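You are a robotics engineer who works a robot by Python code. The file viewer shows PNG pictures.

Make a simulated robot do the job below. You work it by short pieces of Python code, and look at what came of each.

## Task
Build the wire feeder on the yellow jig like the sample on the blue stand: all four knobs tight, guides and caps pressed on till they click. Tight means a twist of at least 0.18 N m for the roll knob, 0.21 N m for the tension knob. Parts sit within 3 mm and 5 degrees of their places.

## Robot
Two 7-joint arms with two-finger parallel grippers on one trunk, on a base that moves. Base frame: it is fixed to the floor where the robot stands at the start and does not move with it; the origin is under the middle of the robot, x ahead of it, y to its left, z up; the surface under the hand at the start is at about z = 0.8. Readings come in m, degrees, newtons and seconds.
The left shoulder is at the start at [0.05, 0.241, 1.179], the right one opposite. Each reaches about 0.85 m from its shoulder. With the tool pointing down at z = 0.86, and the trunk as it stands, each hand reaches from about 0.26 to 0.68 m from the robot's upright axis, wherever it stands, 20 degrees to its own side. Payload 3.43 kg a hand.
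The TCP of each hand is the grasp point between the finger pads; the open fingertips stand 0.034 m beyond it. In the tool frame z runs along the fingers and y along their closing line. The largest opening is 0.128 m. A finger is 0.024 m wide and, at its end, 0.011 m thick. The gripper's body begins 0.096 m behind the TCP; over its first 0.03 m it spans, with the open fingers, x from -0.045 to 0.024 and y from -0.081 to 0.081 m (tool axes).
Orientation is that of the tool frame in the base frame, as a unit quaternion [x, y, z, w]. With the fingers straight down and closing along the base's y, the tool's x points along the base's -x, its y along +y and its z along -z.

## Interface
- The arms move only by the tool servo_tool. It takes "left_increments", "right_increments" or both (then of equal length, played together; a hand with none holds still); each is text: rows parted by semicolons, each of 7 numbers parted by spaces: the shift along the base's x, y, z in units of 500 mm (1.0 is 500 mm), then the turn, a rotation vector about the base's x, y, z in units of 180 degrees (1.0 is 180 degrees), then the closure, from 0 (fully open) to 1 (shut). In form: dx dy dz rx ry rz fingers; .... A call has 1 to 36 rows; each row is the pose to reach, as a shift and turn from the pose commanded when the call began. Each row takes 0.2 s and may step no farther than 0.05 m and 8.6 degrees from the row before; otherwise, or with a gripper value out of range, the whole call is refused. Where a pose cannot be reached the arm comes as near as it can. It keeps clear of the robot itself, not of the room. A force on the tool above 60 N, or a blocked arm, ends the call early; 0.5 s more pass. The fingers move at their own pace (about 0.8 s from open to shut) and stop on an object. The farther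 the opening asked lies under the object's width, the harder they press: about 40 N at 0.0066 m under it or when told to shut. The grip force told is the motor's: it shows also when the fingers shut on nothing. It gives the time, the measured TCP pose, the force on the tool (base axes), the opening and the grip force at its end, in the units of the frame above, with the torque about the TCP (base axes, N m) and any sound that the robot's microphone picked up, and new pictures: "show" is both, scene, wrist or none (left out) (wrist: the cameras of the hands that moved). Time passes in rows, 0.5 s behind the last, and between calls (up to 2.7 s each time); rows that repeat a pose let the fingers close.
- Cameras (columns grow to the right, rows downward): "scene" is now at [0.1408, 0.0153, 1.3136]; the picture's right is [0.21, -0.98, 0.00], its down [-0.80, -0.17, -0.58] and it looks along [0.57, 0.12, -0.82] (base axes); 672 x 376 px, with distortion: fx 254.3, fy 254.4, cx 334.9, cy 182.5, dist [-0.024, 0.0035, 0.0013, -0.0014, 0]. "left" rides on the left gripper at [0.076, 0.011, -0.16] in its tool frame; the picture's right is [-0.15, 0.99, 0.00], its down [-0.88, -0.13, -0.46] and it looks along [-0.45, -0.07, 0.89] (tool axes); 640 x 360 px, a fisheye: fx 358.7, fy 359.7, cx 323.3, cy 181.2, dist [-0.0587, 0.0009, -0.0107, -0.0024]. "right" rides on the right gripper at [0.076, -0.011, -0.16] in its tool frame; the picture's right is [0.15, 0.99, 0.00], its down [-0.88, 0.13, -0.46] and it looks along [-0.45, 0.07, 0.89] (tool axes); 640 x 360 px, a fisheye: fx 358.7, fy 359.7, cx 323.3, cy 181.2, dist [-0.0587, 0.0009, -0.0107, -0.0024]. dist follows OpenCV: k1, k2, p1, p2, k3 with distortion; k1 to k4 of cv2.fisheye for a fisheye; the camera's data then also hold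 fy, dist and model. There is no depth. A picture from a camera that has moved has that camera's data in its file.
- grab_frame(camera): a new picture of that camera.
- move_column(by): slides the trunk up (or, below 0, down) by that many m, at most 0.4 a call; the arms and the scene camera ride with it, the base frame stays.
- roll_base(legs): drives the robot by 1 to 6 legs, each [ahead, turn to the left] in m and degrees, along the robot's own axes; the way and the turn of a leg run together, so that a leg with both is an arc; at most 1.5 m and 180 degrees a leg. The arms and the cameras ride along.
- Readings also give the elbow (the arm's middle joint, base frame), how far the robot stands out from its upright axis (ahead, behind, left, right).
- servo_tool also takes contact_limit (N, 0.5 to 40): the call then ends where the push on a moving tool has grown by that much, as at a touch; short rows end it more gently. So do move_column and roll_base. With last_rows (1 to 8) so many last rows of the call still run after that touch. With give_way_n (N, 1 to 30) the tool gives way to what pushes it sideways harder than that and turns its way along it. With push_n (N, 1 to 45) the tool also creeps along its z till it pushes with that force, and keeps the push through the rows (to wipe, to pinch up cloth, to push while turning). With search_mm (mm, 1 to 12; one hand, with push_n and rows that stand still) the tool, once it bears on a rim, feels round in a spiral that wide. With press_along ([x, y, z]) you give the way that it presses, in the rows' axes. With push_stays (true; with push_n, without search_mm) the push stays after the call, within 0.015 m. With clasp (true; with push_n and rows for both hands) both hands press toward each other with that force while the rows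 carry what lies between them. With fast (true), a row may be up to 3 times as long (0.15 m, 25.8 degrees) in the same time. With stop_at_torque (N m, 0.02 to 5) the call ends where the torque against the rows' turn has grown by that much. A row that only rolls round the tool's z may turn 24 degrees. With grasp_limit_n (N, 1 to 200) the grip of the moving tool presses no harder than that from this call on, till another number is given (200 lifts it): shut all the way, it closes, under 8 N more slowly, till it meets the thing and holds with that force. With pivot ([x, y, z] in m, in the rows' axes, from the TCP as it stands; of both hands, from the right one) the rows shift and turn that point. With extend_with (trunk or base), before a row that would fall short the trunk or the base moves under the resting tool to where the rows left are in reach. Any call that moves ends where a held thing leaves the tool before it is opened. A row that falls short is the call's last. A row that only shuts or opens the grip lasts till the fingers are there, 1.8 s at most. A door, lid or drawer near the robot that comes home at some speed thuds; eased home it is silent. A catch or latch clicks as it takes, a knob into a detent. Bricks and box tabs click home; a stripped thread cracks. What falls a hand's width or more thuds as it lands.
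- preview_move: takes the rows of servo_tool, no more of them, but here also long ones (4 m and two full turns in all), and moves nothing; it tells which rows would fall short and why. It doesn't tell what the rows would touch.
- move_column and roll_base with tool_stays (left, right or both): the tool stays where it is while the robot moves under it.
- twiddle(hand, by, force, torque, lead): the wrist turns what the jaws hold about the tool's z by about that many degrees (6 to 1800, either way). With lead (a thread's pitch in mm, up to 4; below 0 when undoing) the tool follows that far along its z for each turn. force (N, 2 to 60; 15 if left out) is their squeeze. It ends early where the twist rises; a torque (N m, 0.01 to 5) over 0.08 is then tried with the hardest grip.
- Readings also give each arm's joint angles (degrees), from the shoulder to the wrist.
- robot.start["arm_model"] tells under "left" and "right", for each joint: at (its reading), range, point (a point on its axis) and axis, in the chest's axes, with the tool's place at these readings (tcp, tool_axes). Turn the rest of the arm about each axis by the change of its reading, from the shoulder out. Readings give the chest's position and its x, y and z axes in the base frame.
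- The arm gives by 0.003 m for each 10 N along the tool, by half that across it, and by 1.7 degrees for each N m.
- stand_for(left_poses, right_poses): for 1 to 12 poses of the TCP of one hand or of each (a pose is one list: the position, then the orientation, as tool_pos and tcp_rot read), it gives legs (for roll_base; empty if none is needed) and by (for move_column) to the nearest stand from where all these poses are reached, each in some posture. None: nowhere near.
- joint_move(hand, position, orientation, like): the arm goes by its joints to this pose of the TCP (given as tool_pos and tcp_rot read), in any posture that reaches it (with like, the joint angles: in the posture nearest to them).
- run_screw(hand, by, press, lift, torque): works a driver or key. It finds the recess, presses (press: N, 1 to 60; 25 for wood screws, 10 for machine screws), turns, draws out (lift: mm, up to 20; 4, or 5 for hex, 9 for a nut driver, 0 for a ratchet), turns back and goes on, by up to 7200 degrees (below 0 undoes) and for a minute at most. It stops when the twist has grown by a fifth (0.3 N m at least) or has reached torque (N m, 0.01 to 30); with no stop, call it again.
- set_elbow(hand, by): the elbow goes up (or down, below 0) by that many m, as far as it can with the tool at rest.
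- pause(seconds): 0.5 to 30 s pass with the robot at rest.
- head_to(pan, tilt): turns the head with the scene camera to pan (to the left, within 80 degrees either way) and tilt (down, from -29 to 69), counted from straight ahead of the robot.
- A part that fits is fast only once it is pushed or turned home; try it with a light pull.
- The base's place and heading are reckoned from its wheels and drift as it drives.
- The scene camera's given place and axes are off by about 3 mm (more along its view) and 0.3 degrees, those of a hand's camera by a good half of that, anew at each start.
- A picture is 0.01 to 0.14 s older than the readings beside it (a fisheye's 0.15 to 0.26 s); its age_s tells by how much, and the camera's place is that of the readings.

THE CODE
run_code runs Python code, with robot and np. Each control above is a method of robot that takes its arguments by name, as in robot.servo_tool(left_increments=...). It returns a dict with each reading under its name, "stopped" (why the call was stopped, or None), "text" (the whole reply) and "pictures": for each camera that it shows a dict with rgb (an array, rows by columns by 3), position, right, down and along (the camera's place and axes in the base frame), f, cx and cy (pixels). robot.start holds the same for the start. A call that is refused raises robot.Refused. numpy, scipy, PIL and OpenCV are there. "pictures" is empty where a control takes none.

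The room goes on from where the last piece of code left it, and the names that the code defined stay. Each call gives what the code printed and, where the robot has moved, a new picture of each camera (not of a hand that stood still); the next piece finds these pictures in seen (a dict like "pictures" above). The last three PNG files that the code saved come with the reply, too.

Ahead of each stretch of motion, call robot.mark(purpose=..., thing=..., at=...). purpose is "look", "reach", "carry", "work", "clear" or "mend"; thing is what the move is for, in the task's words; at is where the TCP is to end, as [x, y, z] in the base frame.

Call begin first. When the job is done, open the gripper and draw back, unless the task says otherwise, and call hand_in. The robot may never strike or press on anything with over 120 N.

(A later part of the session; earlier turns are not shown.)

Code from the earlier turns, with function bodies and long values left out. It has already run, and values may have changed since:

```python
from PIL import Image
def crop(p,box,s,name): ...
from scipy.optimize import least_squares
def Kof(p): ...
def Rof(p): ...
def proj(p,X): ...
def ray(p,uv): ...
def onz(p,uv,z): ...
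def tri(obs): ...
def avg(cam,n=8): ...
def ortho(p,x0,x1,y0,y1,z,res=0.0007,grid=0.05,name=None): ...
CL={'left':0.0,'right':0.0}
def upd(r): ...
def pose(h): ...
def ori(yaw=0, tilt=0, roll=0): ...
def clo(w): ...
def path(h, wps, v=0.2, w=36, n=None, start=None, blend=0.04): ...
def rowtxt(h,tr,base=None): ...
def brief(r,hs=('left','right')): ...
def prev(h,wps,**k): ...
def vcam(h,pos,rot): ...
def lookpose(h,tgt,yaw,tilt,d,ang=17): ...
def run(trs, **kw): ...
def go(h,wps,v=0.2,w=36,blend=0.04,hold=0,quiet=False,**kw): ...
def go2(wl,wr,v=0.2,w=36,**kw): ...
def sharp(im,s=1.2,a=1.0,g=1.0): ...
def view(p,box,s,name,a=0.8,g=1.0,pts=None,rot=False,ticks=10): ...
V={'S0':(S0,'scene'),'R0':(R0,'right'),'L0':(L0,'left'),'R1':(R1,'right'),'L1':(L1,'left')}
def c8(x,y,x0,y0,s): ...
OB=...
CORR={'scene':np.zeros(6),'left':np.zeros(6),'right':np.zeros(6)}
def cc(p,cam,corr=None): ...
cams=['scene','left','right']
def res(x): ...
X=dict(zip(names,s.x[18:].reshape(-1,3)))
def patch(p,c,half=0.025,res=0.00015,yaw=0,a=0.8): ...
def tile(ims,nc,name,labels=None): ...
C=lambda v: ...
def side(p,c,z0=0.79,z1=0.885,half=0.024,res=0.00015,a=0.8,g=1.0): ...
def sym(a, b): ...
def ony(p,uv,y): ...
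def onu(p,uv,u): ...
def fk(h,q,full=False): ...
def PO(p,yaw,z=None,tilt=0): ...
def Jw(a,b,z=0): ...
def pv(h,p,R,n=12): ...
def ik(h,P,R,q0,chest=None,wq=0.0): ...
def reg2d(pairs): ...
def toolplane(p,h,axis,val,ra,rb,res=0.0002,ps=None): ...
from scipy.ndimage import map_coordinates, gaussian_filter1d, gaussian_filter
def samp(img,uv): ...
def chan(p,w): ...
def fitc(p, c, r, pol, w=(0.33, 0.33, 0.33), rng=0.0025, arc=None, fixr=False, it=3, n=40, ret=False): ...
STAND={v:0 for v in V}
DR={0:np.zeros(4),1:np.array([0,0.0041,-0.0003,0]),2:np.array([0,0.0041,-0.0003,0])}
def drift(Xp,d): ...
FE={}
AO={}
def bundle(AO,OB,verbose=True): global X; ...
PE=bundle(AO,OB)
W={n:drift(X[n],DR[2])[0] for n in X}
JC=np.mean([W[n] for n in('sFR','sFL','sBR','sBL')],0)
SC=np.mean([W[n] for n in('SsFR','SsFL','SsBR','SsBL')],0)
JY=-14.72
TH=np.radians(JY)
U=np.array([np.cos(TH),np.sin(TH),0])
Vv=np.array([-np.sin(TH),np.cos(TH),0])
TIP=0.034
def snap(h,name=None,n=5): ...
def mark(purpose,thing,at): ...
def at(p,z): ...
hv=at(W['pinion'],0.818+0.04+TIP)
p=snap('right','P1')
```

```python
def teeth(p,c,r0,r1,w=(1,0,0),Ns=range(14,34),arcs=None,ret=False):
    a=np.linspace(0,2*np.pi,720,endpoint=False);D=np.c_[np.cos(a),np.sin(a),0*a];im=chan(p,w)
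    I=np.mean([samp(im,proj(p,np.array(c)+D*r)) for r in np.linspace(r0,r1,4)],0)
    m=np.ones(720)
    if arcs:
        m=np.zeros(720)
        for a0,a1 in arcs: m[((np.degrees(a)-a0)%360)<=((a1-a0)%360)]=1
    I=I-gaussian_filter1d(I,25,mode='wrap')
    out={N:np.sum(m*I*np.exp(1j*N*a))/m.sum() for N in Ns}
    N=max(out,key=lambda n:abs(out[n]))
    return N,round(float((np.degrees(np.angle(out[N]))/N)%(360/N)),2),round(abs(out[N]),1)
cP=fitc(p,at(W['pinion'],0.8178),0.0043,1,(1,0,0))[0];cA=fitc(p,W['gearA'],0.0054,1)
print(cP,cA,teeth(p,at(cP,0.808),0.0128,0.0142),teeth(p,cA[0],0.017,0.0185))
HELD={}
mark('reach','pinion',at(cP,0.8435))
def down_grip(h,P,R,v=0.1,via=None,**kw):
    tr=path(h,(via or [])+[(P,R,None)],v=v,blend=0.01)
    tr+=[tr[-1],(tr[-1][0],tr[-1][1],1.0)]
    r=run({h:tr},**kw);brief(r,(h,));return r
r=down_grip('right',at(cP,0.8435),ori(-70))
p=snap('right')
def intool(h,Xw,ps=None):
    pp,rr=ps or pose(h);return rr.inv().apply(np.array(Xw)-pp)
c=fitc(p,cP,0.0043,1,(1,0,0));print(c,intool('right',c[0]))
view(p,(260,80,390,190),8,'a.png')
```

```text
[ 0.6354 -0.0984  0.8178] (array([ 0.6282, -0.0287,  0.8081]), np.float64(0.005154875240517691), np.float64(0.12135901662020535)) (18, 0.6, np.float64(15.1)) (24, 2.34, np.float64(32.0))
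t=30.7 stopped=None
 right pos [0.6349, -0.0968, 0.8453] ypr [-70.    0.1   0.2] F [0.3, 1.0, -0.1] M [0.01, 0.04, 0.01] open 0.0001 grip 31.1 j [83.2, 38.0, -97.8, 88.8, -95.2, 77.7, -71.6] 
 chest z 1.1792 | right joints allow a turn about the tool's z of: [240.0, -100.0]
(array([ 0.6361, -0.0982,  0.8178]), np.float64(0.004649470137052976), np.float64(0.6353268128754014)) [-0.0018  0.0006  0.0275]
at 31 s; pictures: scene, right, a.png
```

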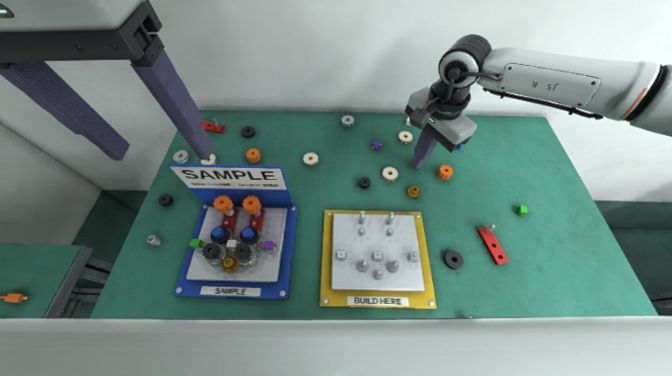

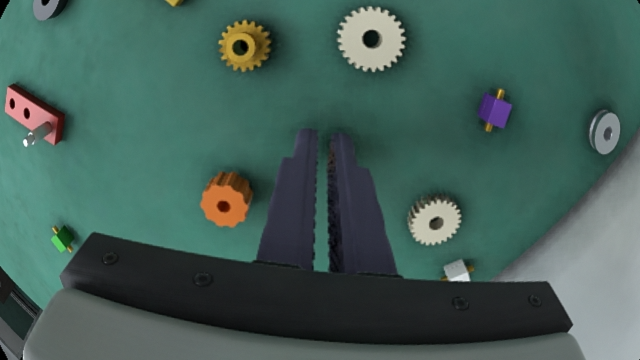

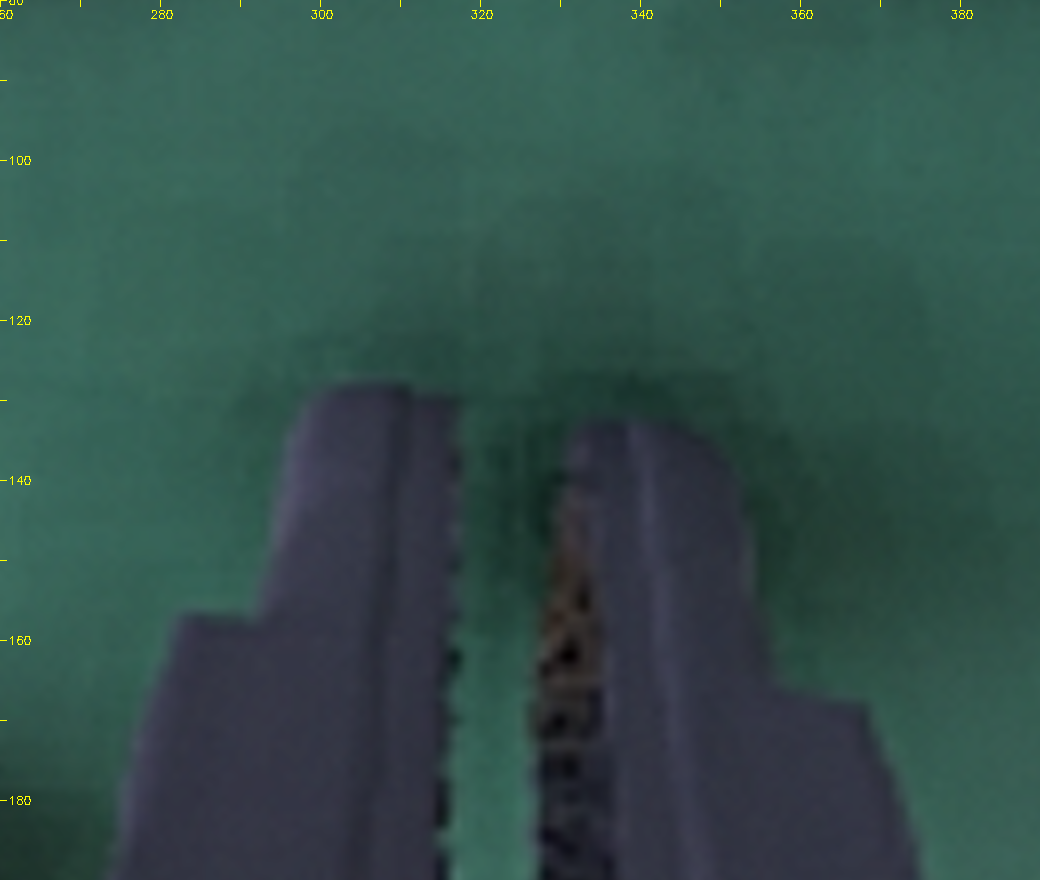

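```python
pold=p
print(onz(p,(240,47),0.8175),onz(cc(seen['scene'],'scene'),(414.5,190),0.8175))
print(r['text'])
r=upd(robot.pause(seconds=0.6));brief(r,('right',))
p=snap('right');s=snap('scene')
print(onz(p,(240,47),0.8175))
view(p,(190,0,430,280),4,'a.png',g=0.7)
view(s,(380,100,480,210),9,'b.png')
```

```text
[ 0.5677 -0.0652  0.8175] [ 0.5667 -0.063   0.8175]
clock: 30.7
left_tool_pos: [0.5593, 0.3295, 1.1105]
left_tcp_rot: [0.115, 0.993, 0.0, 0.0]
left_contact_force: [1.1, -0.6, -0.5]
left_mean force: [-0.04, 0.1, 0.06]
left_moment: [-0.02, 0.01, -0.03]
left_opening: 0.09
left_finger_force: 0.1
left_joint angles: [108.4, 51.6, -75.6, 122.4, -63.9, 107.2, -103.6]
left_elbow: [0.5403, 0.6116, 1.2496]
right_tool_pos: [0.6349, -0.0968, 0.8453]
right_tcp_rot: [0.573, 0.819, 0.002, 0.0]
right_contact_force: [0.3, 1.0, -0.1]
right_mean force: [-0.28, -0.09, 0.44]
right_moment: [0.01, 0.04, 0.01]
right_opening: 0.0001
right_finger_force: 31.1
right_joint angles: [83.2, 38.0, -97.8, 88.8, -95.2, 77.7, -71.6]
right_elbow: [0.392, -0.2648, 1.1441]
right joints allow a turn about the tool's z of: [240.0, -100.0]
trunk travel left (down, up): [-0.35, 0.051]
robot x, y, heading: [0.1926, 0.2118, -13.2]
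stands out: [0.569, 0.28, 0.536, 0.483]
chest position: [0.1913, 0.2104, 1.1792]
chest axes: [[0.9734, -0.229, 0.0], [0.229, 0.9734, 0.0], [0.0, 0.0, 1.0]]
head pan, tilt: [0.0, 58.0]
t=31.3 stopped=None
 right pos [0.6349, -0.0968, 0.8454] ypr [-70.    0.1   0.2] F [0.3, 0.4, 0.1] M [-0.03, 0.03, 0.0] open 0.0001 grip 31.1 j [83.2, 38.0, -97.8, 88.8, -95.2, 77.7, -71.6] 
 chest z 1.1792 | 
[ 0.5677 -0.0652  0.8175]
at 31 s; pictures: scene, a.png, b.png
```

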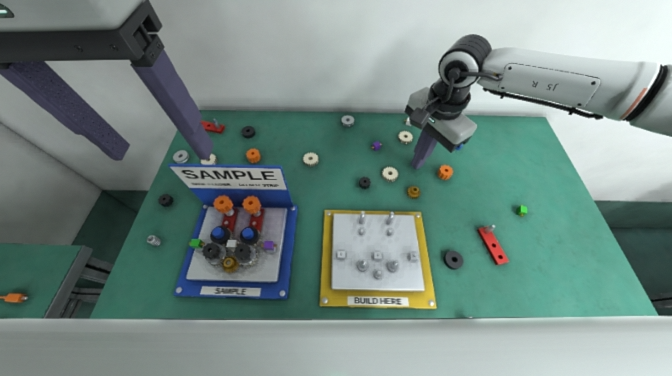

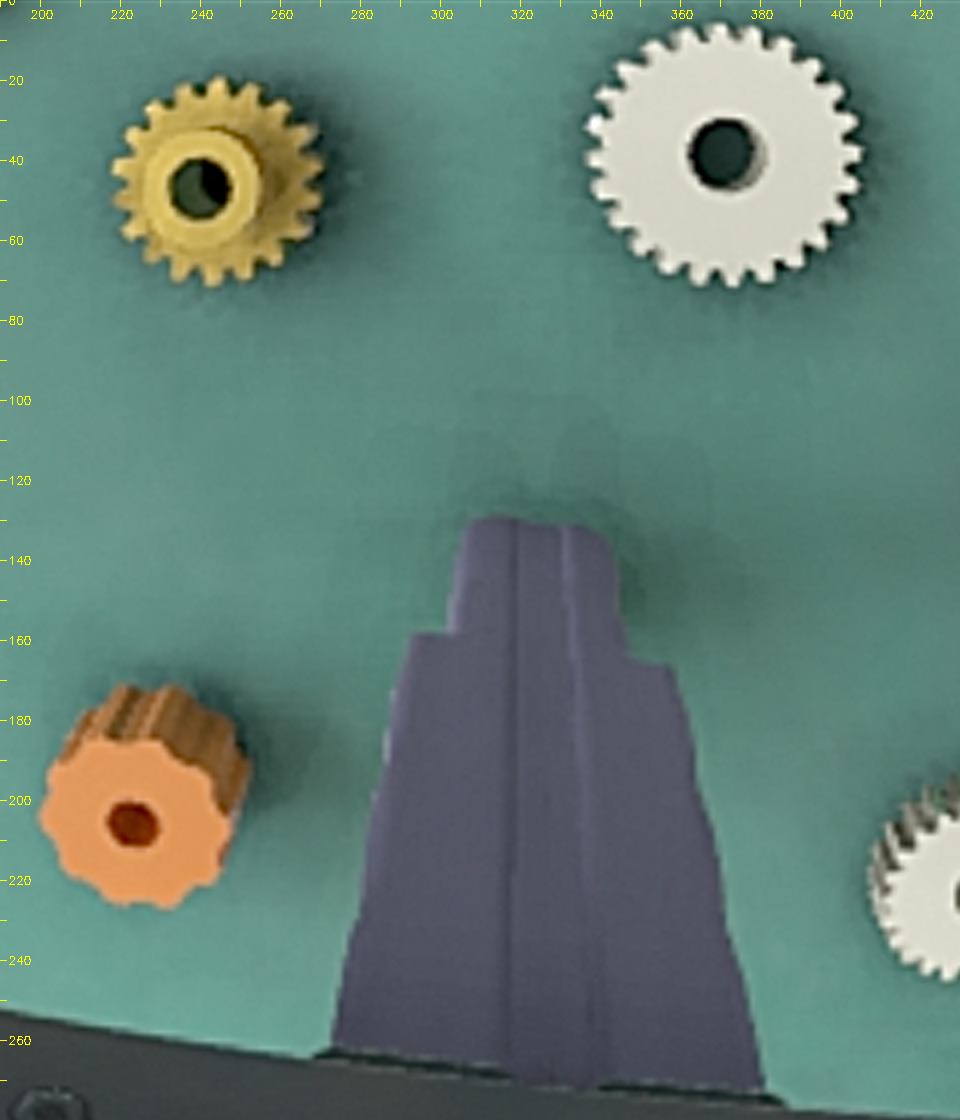

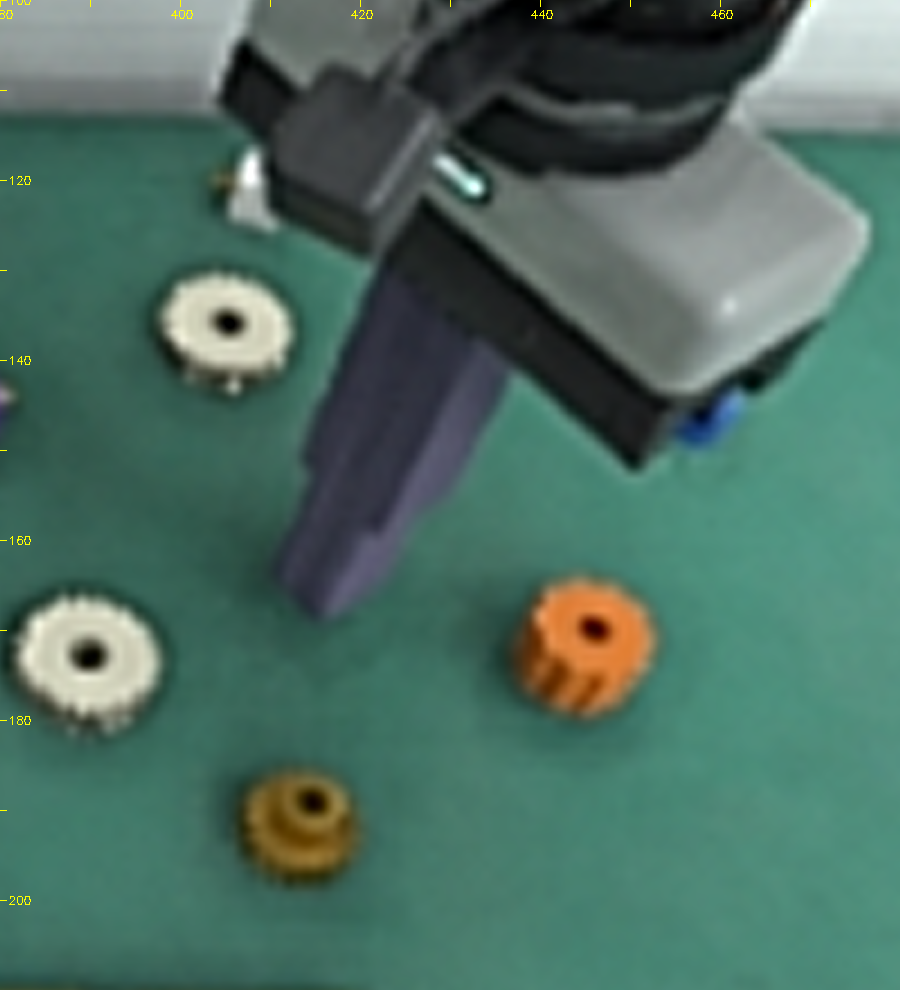

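```python
V['P2']=(dict(p,**{k:v for k,v in avg('right',5).items()}),'right');STAND['P2']=2
p=C('P2')
for n,r_,w in(('gearA',0.0054,(.33,.33,.33)),):
    a=fitc(C('P1'),W[n],0.0182,-1,w,rng=0.001,n=96)[0]
    print(n,fitc(p,W[n],r_,1,w),fitc(C('P1'),W[n],r_,1,w))
P0,R0_=pose('right')
mark('mend','table height for the grip on the pinion',at(P0,0.832))
tr=[(P0+[0,0,-0.001*k],R0_,1.0) for k in (3,6,8,9,10,11,12,13,14,15,16,17,18,19,20)]
r=run({'right':tr},contact_limit=3);brief(r,('right',))
```

```text
gearA (array([ 0.6286, -0.0291,  0.8081]), np.float64(0.00533469073004253), np.float64(0.11385095250948923)) (array([ 0.6282, -0.0287,  0.8081]), np.float64(0.005154875240517691), np.float64(0.12135901662020535))
t=33.5 stopped=stopped in row 9 (right hand): the force on the tool changed by as much as was asked; the commanded pose now lies on the row's line, as far along as the tool got
 right pos [0.6348, -0.0986, 0.8345] ypr [-70.    0.1   0.2] F [-0.2, 0.7, 0.5] M [0.04, 0.04, 0.01] open 0.0001 grip 31.3 j [82.1, 37.7, -98.2, 88.2, -96.0, 76.6, -71.7] 
 chest z 1.1792 | right joints allow a turn about the tool's z of: [240.0, -100.0] | stopped in row 9 (right hand): the force on the tool changed by as much as was asked; the commanded pose now lies on the row's line, as far along as the tool got
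at 34 s; pictures: scene, right
```

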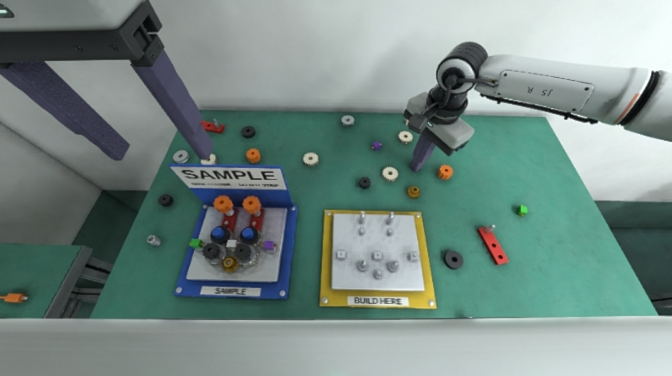

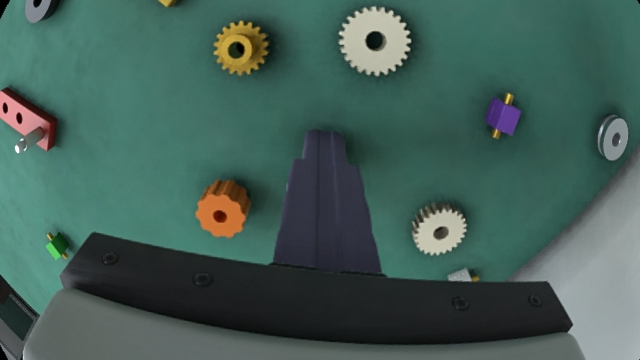

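```python
p=snap('right','P3')
# thickness of gear B and heights from silhouettes
a=side(p,W['gearB'],0.785,0.83,res=0.0001);b=side(p,W['purple'],0.785,0.83,res=0.0001);c=side(p,W['droll1'],0.785,0.83,res=0.0001)
tile([a,b,c],3,'a.png')
def autoobs(v,names,tol=0.004):
    p=C(v);got=[]
    for n in names:
        r,pol,w=FE[n];Y=drift(X[n],DR[STAND[v]])[0];uv=proj(p,Y)[0]
        if not(10<uv[0]<p['rgb'].shape[1]-10 and 10<uv[1]<(315 if v[0]=='S' else 275)):continue
        c,rr,e=fitc(p,Y,r,pol,w,rng=0.0028,it=4)
        a=np.linspace(0,6.28,16,endpoint=False);D=np.c_[np.cos(a),np.sin(a),0*a];im=chan(p,w)
        o=samp(im,proj(p,c+D*(r+0.003)));i=samp(im,proj(p,c+D*r*0.3)).mean()
        con=np.percentile(pol*(o-i),15)/max(o.mean(),i)
        if e<0.3 and abs(rr-r)<0.001 and np.linalg.norm(c-Y)<tol and con>0.2: AO.setdefault(n,{})[v]=tuple(proj(p,c)[0]);got.append(n)
    print(v,got)
X['pinion2']=onz(C('P2'),(240,47),0.8175)-[0.0046,0,0];FE['pinion2']=(0.0043,1,(1,0,0))
autoobs('P1',[n for n in FE if n!='pinion2'])
for v in('P2','P3'):autoobs(v,[n for n in FE if n!='pinion'])
```

```text
P1 ['gearA', 'pinion', 'droll1']
P2 ['gearA', 'gearB', 'oknob1', 'droll1', 'pinion2']
P3 ['gearA', 'gearB', 'oknob1', 'droll1', 'pinion2']
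at 34 s; pictures: a.png
```

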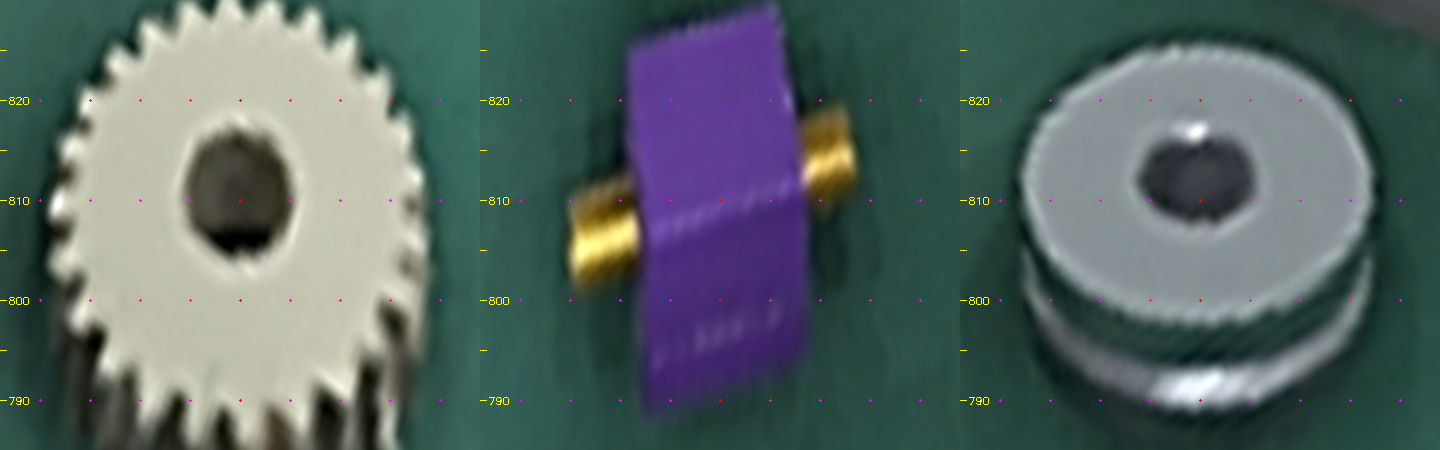

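```python
ZP={n:0.810 for n in('gearA','gearB','gearC','gearD')}
from scipy.sparse import lil_matrix
def bundle(AO,OB,old=2.0):
    obs={}
    for n,d in AO.items():
        for v,uv in d.items(): obs.setdefault(v,[]).append((n,uv,0.3))
    for n,d in OB.items():
        for v,uv in d.items():
            if v not in AO.get(n,{}): obs.setdefault(v,[]).append((n,uv,0.6))
    cnt={}
    for v in obs:
        for n,_,_ in obs[v]:cnt[n]=cnt.get(n,0)+1
    nm=[n for n in cnt if cnt[n]>=2];ix={n:i for i,n in enumerate(nm)};vs=[v for v in obs if any(n in ix for n,_,_ in obs[v])]
    A={v:(np.array([ix[n] for n,_,_ in obs[v] if n in ix]),np.array([u for n,u,_ in obs[v] if n in ix]),np.array([s for n,_,s in obs[v] if n in ix])) for v in vs}
    o2=26+6*len(vs);zi=[ix[n] for n in ZP if n in ix];zv=np.array([ZP[n] for n in ZP if n in ix])
    def f(x):
        co={c:x[6*i:6*i+6] for i,c in enumerate(cams)};dr={0:np.zeros(4),1:x[18:22],2:x[22:26]};Y=x[o2:].reshape(-1,3);out=[]
        for k,v in enumerate(vs):
            p,c=V[v];i,u,s=A[v];e=x[26+6*k:32+6*k]
            rr=(proj(cc(p,c,co[c]+e),drift(Y[i],dr[STAND[v]]))-u)/s[:,None]
            nn=np.linalg.norm(rr,axis=1,keepdims=True);out.append((rr*np.sqrt(2*(np.sqrt(1+nn**2)-1))/np.maximum(nn,1e-9)).ravel())
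            out.append(e/np.array([.0003]*3+[.0012]*3)/(old if STAND[v]<2 else 1))
        for c in cams: out.append(co[c]/((1 if c=='scene' else 0.55)*np.array([.002,.002,.004,.004,.004,.004])))
        out.append(np.array([x[21],x[25]])/0.0006);out.append((Y[zi,2]+x[25]-zv)/0.0003)
        return np.concatenate(out)
    x0=np.r_[np.concatenate([CORR[c] for c in cams]),DR[1],DR[2],np.zeros(6*len(vs)),np.array([X[n] for n in nm]).ravel()]
    s=least_squares(f,x0,x_scale=0.001,max_nfev=20)
    cov=np.linalg.inv(s.jac.T@s.jac);sd=np.sqrt(np.diag(cov))
    for i,c in enumerate(cams):
        CORR[c]=s.x[6*i:6*i+6].copy();print(c,CORR[c][:3]*1000,np.degrees(CORR[c][3:]),'sd',sd[6*i:6*i+3]*1000)
    DR[1]=s.x[18:22].copy();DR[2]=s.x[22:26].copy();print(DR[2],'cost',2*s.cost/len(s.fun))
    for n in nm:X[n]=s.x[o2:].reshape(-1,3)[ix[n]].copy()
    for n in nm:W[n]=drift(X[n],DR[2])[0]
    return {v:s.x[26+6*k:32+6*k] for k,v in enumerate(vs)}
PE=bundle(AO,OB)
for v in PE:
    if STAND[v]==2:print(v,PE[v][:3]*1000,np.degrees(PE[v][3:]))
print({n:W[n].round(4).tolist() for n in W})
```

```text
scene [-0.0062 -2.0344  3.3701] [ 0.0609 -0.1852 -0.0332] sd [0.8311 0.8189 0.8529]
left [-0.5144 -0.5754 -0.0683] [0.1736 0.1513 0.0762] sd [0.6463 0.6011 0.843 ]
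right [ 1.3848 -1.1817 -0.913 ] [ 0.0358 -0.0029 -0.1203] sd [0.5011 0.5387 0.5965]
[-0.0001  0.0053 -0.0007 -0.0005] cost 0.2365383187392754
S5 [ 0.0768 -0.0588  0.2012] [-0.0204 -0.0231  0.0033]
R5 [-0.1658  0.2979 -0.4798] [ 0.0744  0.023  -0.0659]
L5 [-0.0328 -0.0616 -0.3115] [-0.008   0.0299 -0.0049]
P1 [ 0.1557 -0.0095  0.0815] [ 0.0013 -0.0304  0.0258]
P2 [ 0.1977 -0.1723  0.126 ] [-0.0355 -0.0361  0.0037]
P3 [-0.217  -0.2072  0.1289] [-0.0399  0.0441 -0.0411]
{'sFR': [0.346, -0.0061, 0.809], 'sFL': [0.395, 0.1793, 0.8091], 'sBR': [0.5123, -0.0496, 0.8096], 'sBL': [0.5614, 0.1357, 0.8089], 'pFR': [0.3667, 0.0011, 0.8201], 'pFL': [0.4106, 0.1636, 0.8176], 'pBR': [0.5104, -0.0366, 0.8184], 'pBL': [0.5537, 0.1252, 0.8184], 'studR': [0.507, 0.0228, 0.866], 'studL': [0.5211, 0.0765, 0.8657], 'pin': [0.4122, 0.076, 0.8468], 'pivL': [0.4979, 0.0832, 0.8365], 'pivR': [0.4832, 0.0278, 0.8376], 'drvR': [0.4202, 0.0458, 0.8629], 'drvL': [0.4334, 0.0979, 0.8643], 'gearA': [0.6289, -0.0289, 0.81], 'gearB': [0.7302, -0.1089, 0.81], 'gearC': [0.7154, 0.1465, 0.81], 'pinion': [0.636, -0.0979, 0.8188], 'oknob1': [0.598, -0.1545, 0.8244], 'bknob1': [0.6149, 0.0391, 0.8203], 'bknob2': [0.6731, 0.4798, 0.8196], 'proll2': [0.8433, 0.2916, 0.8116], 'proll1': [0.4077, -0.0816, 0.8116], 'arm2h': [0.8987, 0.4161, 0.8099], 'arm2p': [0.8741, 0.3667, 0.8394], 'purple': [0.7157, -0.0242, 0.8176], 'white': [0.7797, -0.1401, 0.8164], 'cap1': [0.6713, -0.2295, 0.8125], 'green': [0.4692, -0.2764, 0.8195], 'arm1p': [0.4439, -0.1742, 0.8388], 'spring1': [0.3031, -0.0557, 0.8186], 'SoL': [0.5992, 0.3348, 0.8781], 'SoR': [0.5848, 0.2805, 0.8783], 'SkL': [0.5123, 0.3576, 0.8721], 'SkR': [0.4981, 0.3034, 0.8721], 'ScL': [0.5467, 0.3479, 0.864], 'ScR': [0.5323, 0.2945, 0.8646], 'Spin': [0.4908, 0.3344,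 0.8481], 'Sgreen': [0.5381, 0.3919, 0.8547], 'SsFL': [0.4732, 0.4379, 0.8092], 'SsFR': [0.4246, 0.2524, 0.8092], 'SsBL': [0.6391, 0.3949, 0.8099], 'SsBR': [0.59, 0.2079, 0.8091], 'gearD': [0.7698, 0.3919, 0.8099], 'droll2': [0.797, 0.4596, 0.8113], 'droll1': [0.8221, 0.025, 0.8109], 'cap2': [0.6806, 0.2726, 0.8103], 'spring2': [0.5803, 0.4956, 0.8224], 'oknob2': [0.7519, 0.2814, 0.8236], 'arm1h': [0.3905, -0.1741, 0.8102], 'arm1m': [0.4145, -0.1746, 0.8095], 'arm2m': [0.888, 0.3946, 0.8097], 'pinion2': [0.5699, -0.0634, 0.8262]}
at 34 s; pictures: none, as the robot has not moved
```

```python
TZ=0.800
p=C('P3');cP=fitc(p,onz(p,(236,50),0.8195),0.0043,1,(1,0,0))[0];print(cP, fitc(C('P2'),cP,0.0043,1,(1,0,0))[0])
P0,_=pose('right')
mark('mend','pinion',at(cP,0.8468))
r=go('right',[(at(P0,0.875),ori(-75),0.02),(at(cP,0.878),ori(-90),0.034),(at(cP,0.868),ori(-90),0.034)],v=0.12,blend=0.015)
p=snap('right','P4');c=fitc(p,cP,0.0043,1,(1,0,0));print(c,fitc(p,cP,0.008,-1,(1,0,0),rng=0.0015));cP=c[0]
```

```text
[ 0.5692 -0.0649  0.8195] [ 0.5687 -0.065   0.8195]
t=35.7 stopped=None
 right pos [0.5685, -0.0659, 0.8671] ypr [-90.1  -0.1  -0.1] F [-0.1, 0.0, 0.6] M [0.03, 0.0, -0.01] open 0.0378 grip 0.0 j [84.3, 43.7, -96.8, 107.7, -97.3, 81.2, -38.3] 
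 chest z 1.1792 | right joints allow a turn about the tool's z of: [210.0, -130.0]
(array([ 0.5682, -0.0637,  0.8195]), np.float64(0.004261866063003303), np.float64(0.08786343110707547)) (array([ 0.5678, -0.0643,  0.8195]), np.float64(0.008514504219303361), np.float64(0.28097001207572814))
at 36 s; pictures: scene, right
```

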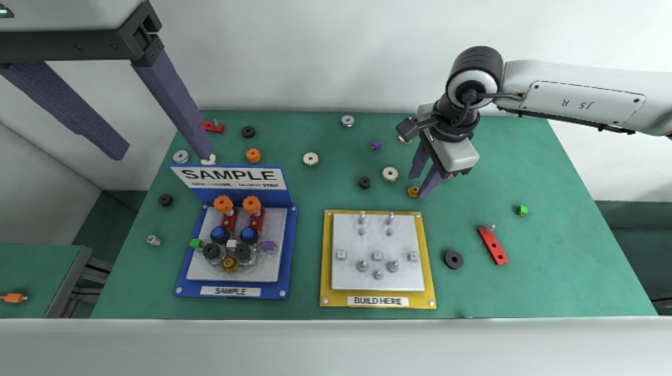

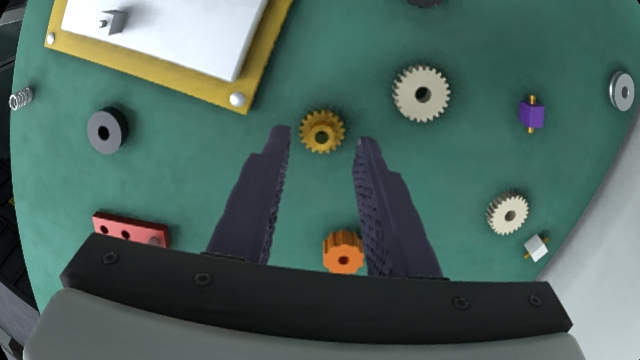

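```python
def settle(t=0.5): return upd(robot.pause(seconds=t))
r=settle();brief(r,('right',))
p=snap('right','P4');c=fitc(p,cP,0.0043,1,(1,0,0));print(c);cP=c[0]
CL['right']=clo(0.034)
r=go('right',[(at(cP,0.8468),ori(-90),None)],v=0.05)
r=settle();brief(r,('right',))
p=snap('right','P5');c=fitc(p,cP,0.0043,1,(1,0,0));print(c,intool('right',c[0]))
view(p,(260,80,390,190),8,'a.png')
```

```text
t=36.2 stopped=None
 right pos [0.5685, -0.0659, 0.8671] ypr [-90.1  -0.1  -0.1] F [-0.3, -0.9, 0.2] M [-0.03, 0.01, 0.03] open 0.0347 grip 0.1 j [84.3, 43.7, -96.8, 107.7, -97.3, 81.2, -38.3] 
 chest z 1.1792 | 
(array([ 0.5683, -0.0639,  0.8195]), np.float64(0.004270594972058378), np.float64(0.07495471685212293))
t=37.6 stopped=None
 right pos [0.569, -0.0628, 0.8461] ypr [-90.1  -0.1  -0.1] F [0.3, 0.4, 0.6] M [-0.01, 0.02, -0.01] open 0.0347 grip 0.0 j [82.1, 42.9, -97.9, 106.9, -99.5, 79.3, -37.8] 
 chest z 1.1792 | right joints allow a turn about the tool's z of: [210.0, -130.0]
t=38.1 stopped=None
 right pos [0.569, -0.0628, 0.8462] ypr [-90.1  -0.1  -0.1] F [-1.0, -0.6, 0.4] M [0.01, 0.02, 0.03] open 0.0347 grip 0.1 j [82.1, 42.9, -97.8, 106.9, -99.6, 79.3, -37.8] 
 chest z 1.1792 | 
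(array([ 0.5684, -0.0628,  0.8195]), np.float64(0.004270906154126751), np.float64(0.09213285252711607)) [ 0.     -0.0005  0.0267]
at 38 s; pictures: scene, right, a.png
```

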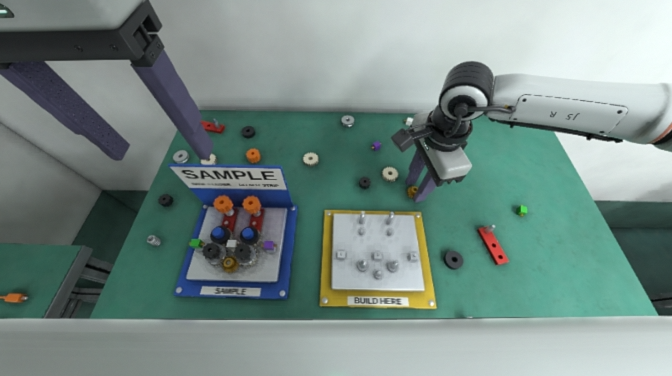

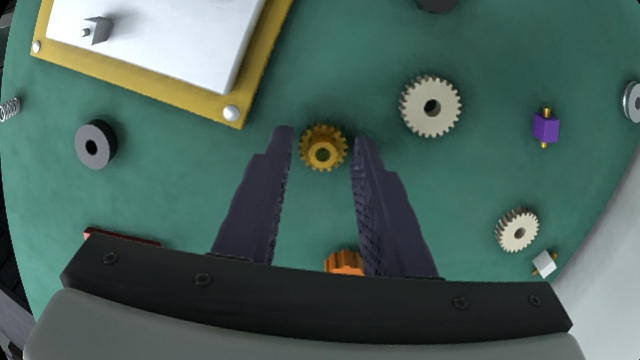

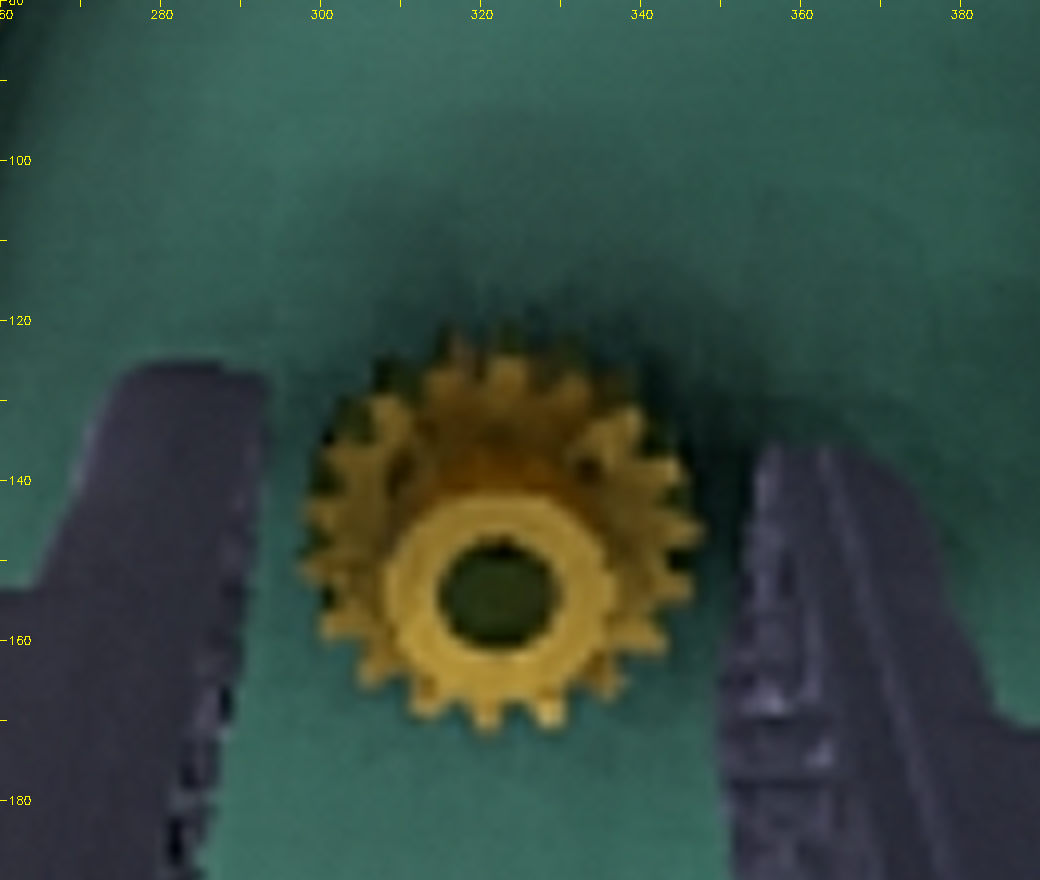

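```python
def still(h,c,n=1,**kw):
    r=upd(robot.servo_tool(**{h+'_increments':'; '.join(['0 0 0 0 0 0 %.4f'%c]*n)},**kw));CL[h]=c;brief(r,(h,));return r
mark('reach','pinion',at(cP,0.8462))
r=still('right',1.0,grasp_limit_n=6)
p=snap('right');view(p,(260,80,390,190),6,'a.png')
```

```text
t=40.5 stopped=None
 right pos [0.5692, -0.063, 0.8463] ypr [-90.2   0.2   0.2] F [0.0, 0.0, 0.2] M [0.0, 0.0, 0.01] open 0.0154 grip 7.7 j [82.1, 43.1, -97.7, 107.0, -99.5, 79.0, -38.0] 
 chest z 1.1792 | right joints allow a turn about the tool's z of: [210.0, -130.0]
at 41 s; pictures: scene, right, a.png
```

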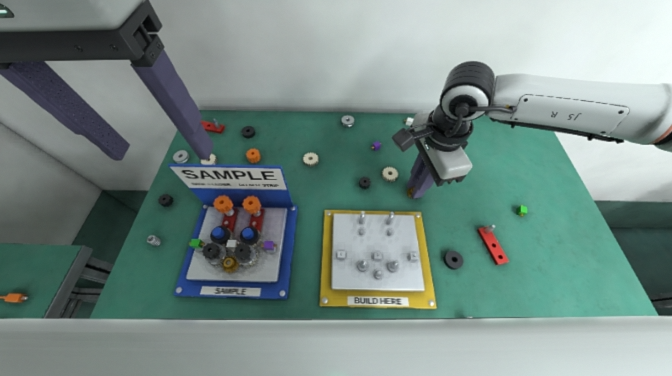

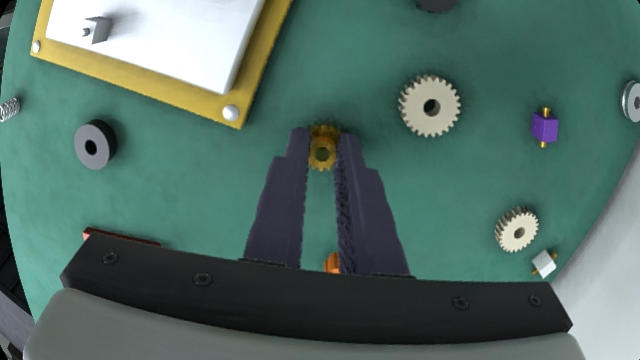

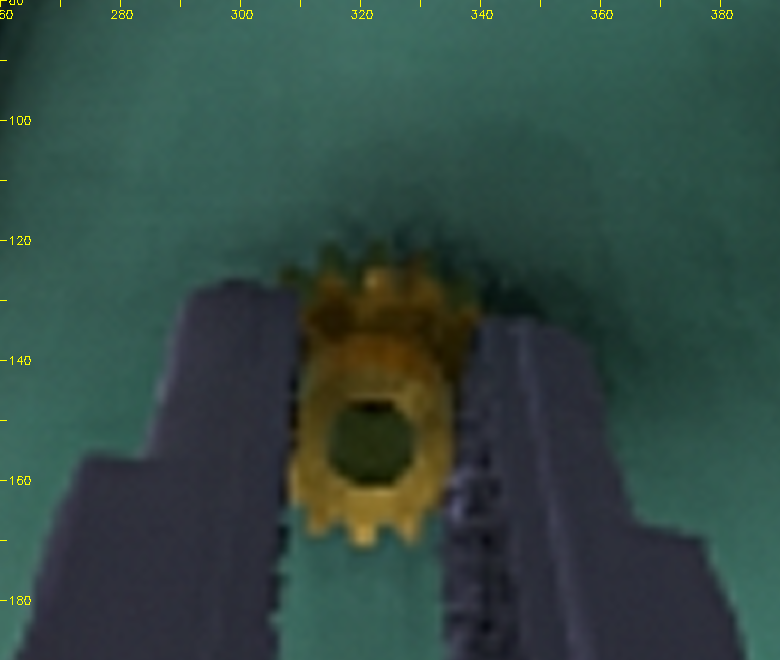

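```python
JC=np.mean([W[n] for n in('sFR','sFL','sBR','sBL')],0);JC[2]=0
def Jp(a,b,z=0): return JC+U*a/1000+Vv*b/1000+[0,0,z]
POST={'pin':(-42.7,0),'drvR':(-27.7,-28),'drvL':(-27.7,28),'idlR':(8.1,-28),'idlL':(8.1,28),'pivR':(38.2,-28),'pivL':(38.2,28),'studR':(62.4,-28),'studL':(62.4,28),'gC':(-9.8,0),'gR':(-9.8,-68),'gL':(-9.8,68)}
P0,R0_=pose('right');T=Jp(*POST['pin'],0.935)
wp=[(at(P0,0.90),None,None),(at(P0+[-0.04,0.04,0],0.942),ori(-94),None),(T,ori(JY-90),None)]
prev('right',wp+[(at(T,0.875),None,None)])
mark('carry','pinion',at(T,0.875))
r=go('right',wp,grasp_limit_n=20);settle()
p=snap('right','P6')
def circ(c,r,n=48):
    a=np.linspace(0,2*np.pi,n+1);return np.array(c)+np.c_[np.cos(a),np.sin(a),0*a]*r
TOPS={'pin':(0.847,.004),'drvR':(0.863,.003),'drvL':(0.863,.003),'pivR':(0.837,.004),'pivL':(0.837,.004),'studR':(0.866,.004),'studL':(0.866,.004),'gC':(0.8435,.002),'gR':(0.8435,.002),'gL':(0.8435,.002)}
view(p,(220,0,520,260),4.5,'a.png',pts=[proj(p,circ(Jp(*POST[n],z),r_)) for n,(z,r_) in TOPS.items()])
```

```text
every row is in reach
t=42.9 stopped=None
 right pos [0.4137, 0.0752, 0.936] ypr [-104.6   -0.2    0. ] F [1.1, -0.5, -0.2] M [0.02, 0.01, 0.01] open 0.0149 grip 18.5 j [91.8, 27.6, -92.5, 138.5, -90.1, 87.8, 22.2] 
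 chest z 1.1752 | right joints allow a turn about the tool's z of: [150.0, -70.0]
at 43 s; pictures: scene, right, a.png
```

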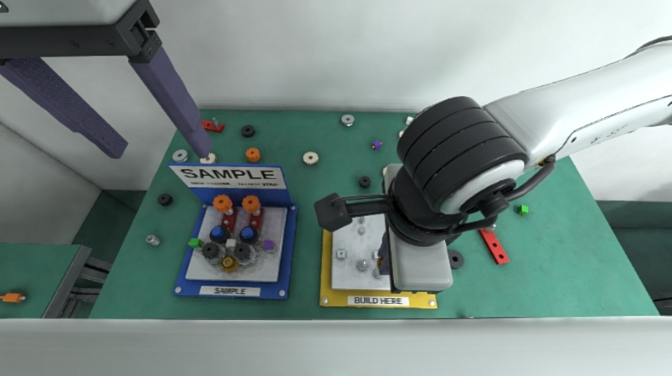

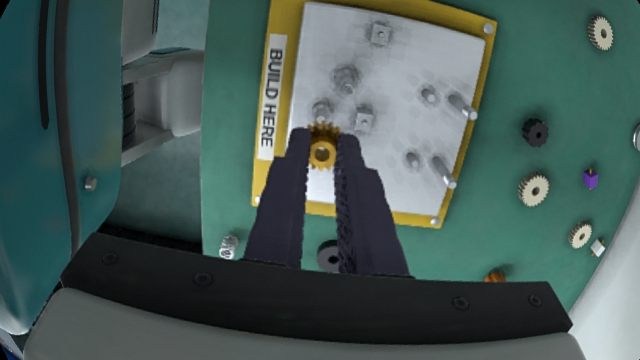

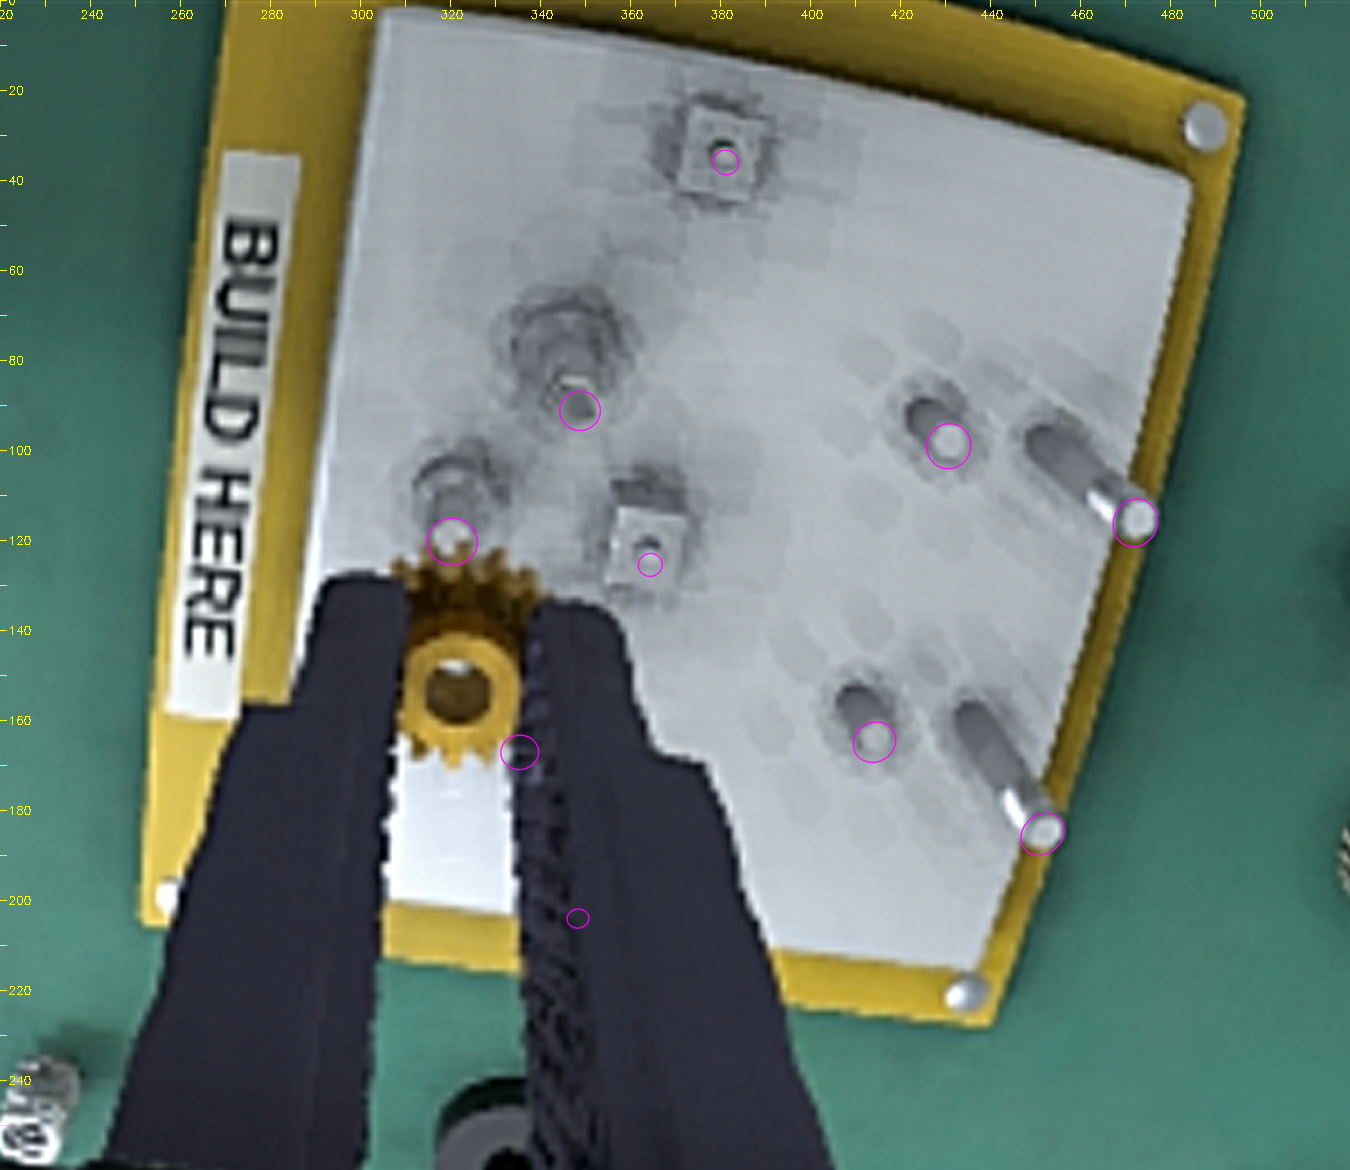

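```python
JM=dict(px0=-68,px1=81.5,py0=-84.5,py1=84.5,pz=819,yx0=-94,yx1=94,yy0=-103,yy1=103,yz=806,lx0=-90,lx1=-75,ly0=-54,ly1=54,sx=86,sy=95.8,sz=809)
def jig3(Q,g):
    # jig mm -> base; g=(dx,dy,dz mm, dyaw deg)
    t=np.radians(JY+g[3]);c,s=np.cos(t),np.sin(t);Q=np.atleast_2d(Q)
    return np.c_[JC[0]+(c*Q[:,0]-s*Q[:,1]+g[0])/1000,JC[1]+(s*Q[:,0]+c*Q[:,1]+g[1])/1000,(Q[:,2]+g[2])/1000]
def lines(M):
    L=[]
    for k,z in(('p',M['pz']),('y',M['yz']),('l',M['yz']+0.3)):
        x0,x1,y0,y1=[M[k+t] for t in('x0','x1','y0','y1')]
        L+=[(k,(x0,y0,z),(x0,y1,z),(-1,0,0)),(k,(x1,y0,z),(x1,y1,z),(1,0,0)),(k,(x0,y0,z),(x1,y0,z),(0,-1,0)),(k,(x0,y1,z),(x1,y1,z),(0,1,0))]
    return L
def isy(c): return (c[...,0]>c[...,2]*1.45+4)&(c[...,1]>c[...,2]*1.25+4)&(c[...,0]>c[...,1]*0.9)
def isg(c): return (c[...,1]>c[...,0]*1.3)
def isw(c): return (c.min(-1)>70)&(c.max(-1)<c.min(-1)*1.3)
def edges(p,g,M,rng=4):
    im=p['rgb'].astype(np.float32);ch={'p':im[...,2],'l':im[...,2],'y':im[...,0]};out=[]
    cam=p['position']
    for li,(k,a,b,n) in enumerate(lines(M)):
        a,b,n=np.array(a,float),np.array(b,float),np.array(n,float);N=max(4,int(np.linalg.norm(b-a)/3.5));t=np.linspace(0.04,0.96,N) if N>4 else np.linspace(.25,.75,N)
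        Q=a+t[:,None]*(b-a);Wq=jig3(Q,g)
        if k=='y' and ((cam-Wq[0])@(jig3(Q+n,g)[0]-Wq[0]))>0.000002: continue
        u=proj(p,Wq);tg=proj(p,jig3(Q+(b-a)/np.linalg.norm(b-a),g))-u;nn=np.c_[-tg[:,1],tg[:,0]];nn/=np.linalg.norm(nn,axis=1,keepdims=True)
        nn*=np.sign(np.sum(nn*(proj(p,jig3(Q+n,g))-u),1))[:,None]
        ok=(u[:,0]>8)&(u[:,0]<im.shape[1]-8)&(u[:,1]>6)&(u[:,1]<(280 if p['model']=='fisheye' else 315))
        if not ok.any():continue
        u,nn,t=u[ok],nn[ok],t[ok];s=np.linspace(-rng,rng,int(rng*10)+1);uv=u[:,None]+nn[:,None]*s[None,:,None]
        I=map_coordinates(ch[k],[uv[...,1],uv[...,0]],order=1);G=-np.gradient(gaussian_filter1d(I,3,axis=1,mode='nearest'),axis=1)
        j=G[:,1:-1].argmax(1)+1;i=np.arange(len(u));g0,g1,g2=G[i,j-1],G[i,j],G[i,j+1]
        se=s[j]+np.clip(.5*(g0-g2)/np.minimum(g0-2*g1+g2,-1e-6),-1,1)*(s[1]-s[0]);e=u+nn*se[:,None]
        def col(q): return np.stack([map_coordinates(im[...,c],[q[:,1],q[:,0]],order=1) for c in range(3)],-1)
        ci,co=col(e-nn*2.2),col(e+nn*2.2)
        good=(isy(ci)&isg(co) if k=='y' else isw(ci)&isy(co))&(j>2)&(j<len(s)-3)&(g1>1.0)
        out+=[(li,t[m],e[m],nn[m]) for m in np.where(good)[0]]
    return out
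def eres(p,g,M,E):
    if not E: return np.zeros(0)
    L=lines(M);li=np.array([e[0] for e in E]);t=np.array([e[1] for e in E]);A=np.array([l[1] for l in L],float)[li];B=np.array([l[2] for l in L],float)[li]
    return np.sum((proj(p,jig3(A+t[:,None]*(B-A),g))-np.array([e[2] for e in E]))*np.array([e[3] for e in E]),1)
def drawjig(p,g,M): return [proj(p,jig3(np.linspace(a,b,20),g)) for k,a,b,n in lines(M)]
def CS(v):
    # camera of view v in the present base frame
    p=C(v)
    if STAND[v]!=2:
        d0=DR[STAND[v]];o=drift([0.44,0.07,0],DR[2])[0]-drift([0.44,0.07,0],d0)[0];p['position']=p['position']+o
    return p
p=CS('P6');ortho_=patch(p,Jp(0,0,0.806),0.12,0.00022,JY);Image.fromarray(ortho_).save('a.png')
for v in('R1','P6','R5','R4','P4','P5'):
    E=edges(CS(v),[0,0,0,0],JM,6);r_=eres(CS(v),[0,0,0,0],JM,E);li=np.array([e[0] for e in E])
    print(v,[(k,int((li==k).sum()),round(float(np.median(r_[li==k])),1)) for k in range(12) if (li==k).sum()>2])
```

```text
R1 [(0, 41, -0.9), (1, 38, 1.0), (2, 15, 0.0), (3, 34, 0.9), (4, 49, -1.6), (5, 43, -1.2), (7, 34, -1.8), (8, 24, -3.1), (9, 30, 4.0), (10, 4, -0.0), (11, 4, -2.1)]
P6 [(0, 36, 0.7), (1, 41, -0.1), (2, 21, 1.2), (3, 36, -1.6), (4, 53, -1.5), (5, 47, -1.7), (6, 23, -1.6), (7, 15, -3.3), (8, 24, -2.7), (9, 30, 3.5), (10, 4, -1.3), (11, 4, -2.2)]
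R5 [(0, 17, 0.2), (1, 48, 0.5), (2, 36, 0.1), (3, 42, 0.4), (5, 58, -0.3), (6, 39, -1.4), (7, 51, -1.3)]
R4 [(0, 48, 0.7), (1, 29, -0.3), (2, 42, 0.1), (3, 42, -0.1), (5, 28, -1.6), (6, 53, -1.3), (7, 51, -1.8), (8, 24, -1.0), (9, 30, 1.0), (10, 4, -0.4), (11, 4, -1.8)]
P4 [(0, 4, -0.1), (1, 5, -1.6), (2, 42, 2.0), (4, 7, -2.1), (6, 53, -1.8)]
P5 [(0, 6, -0.1), (1, 4, -1.4), (2, 42, 3.1), (4, 9, -2.5), (6, 53, -1.2)]
at 43 s; pictures: a.png
```

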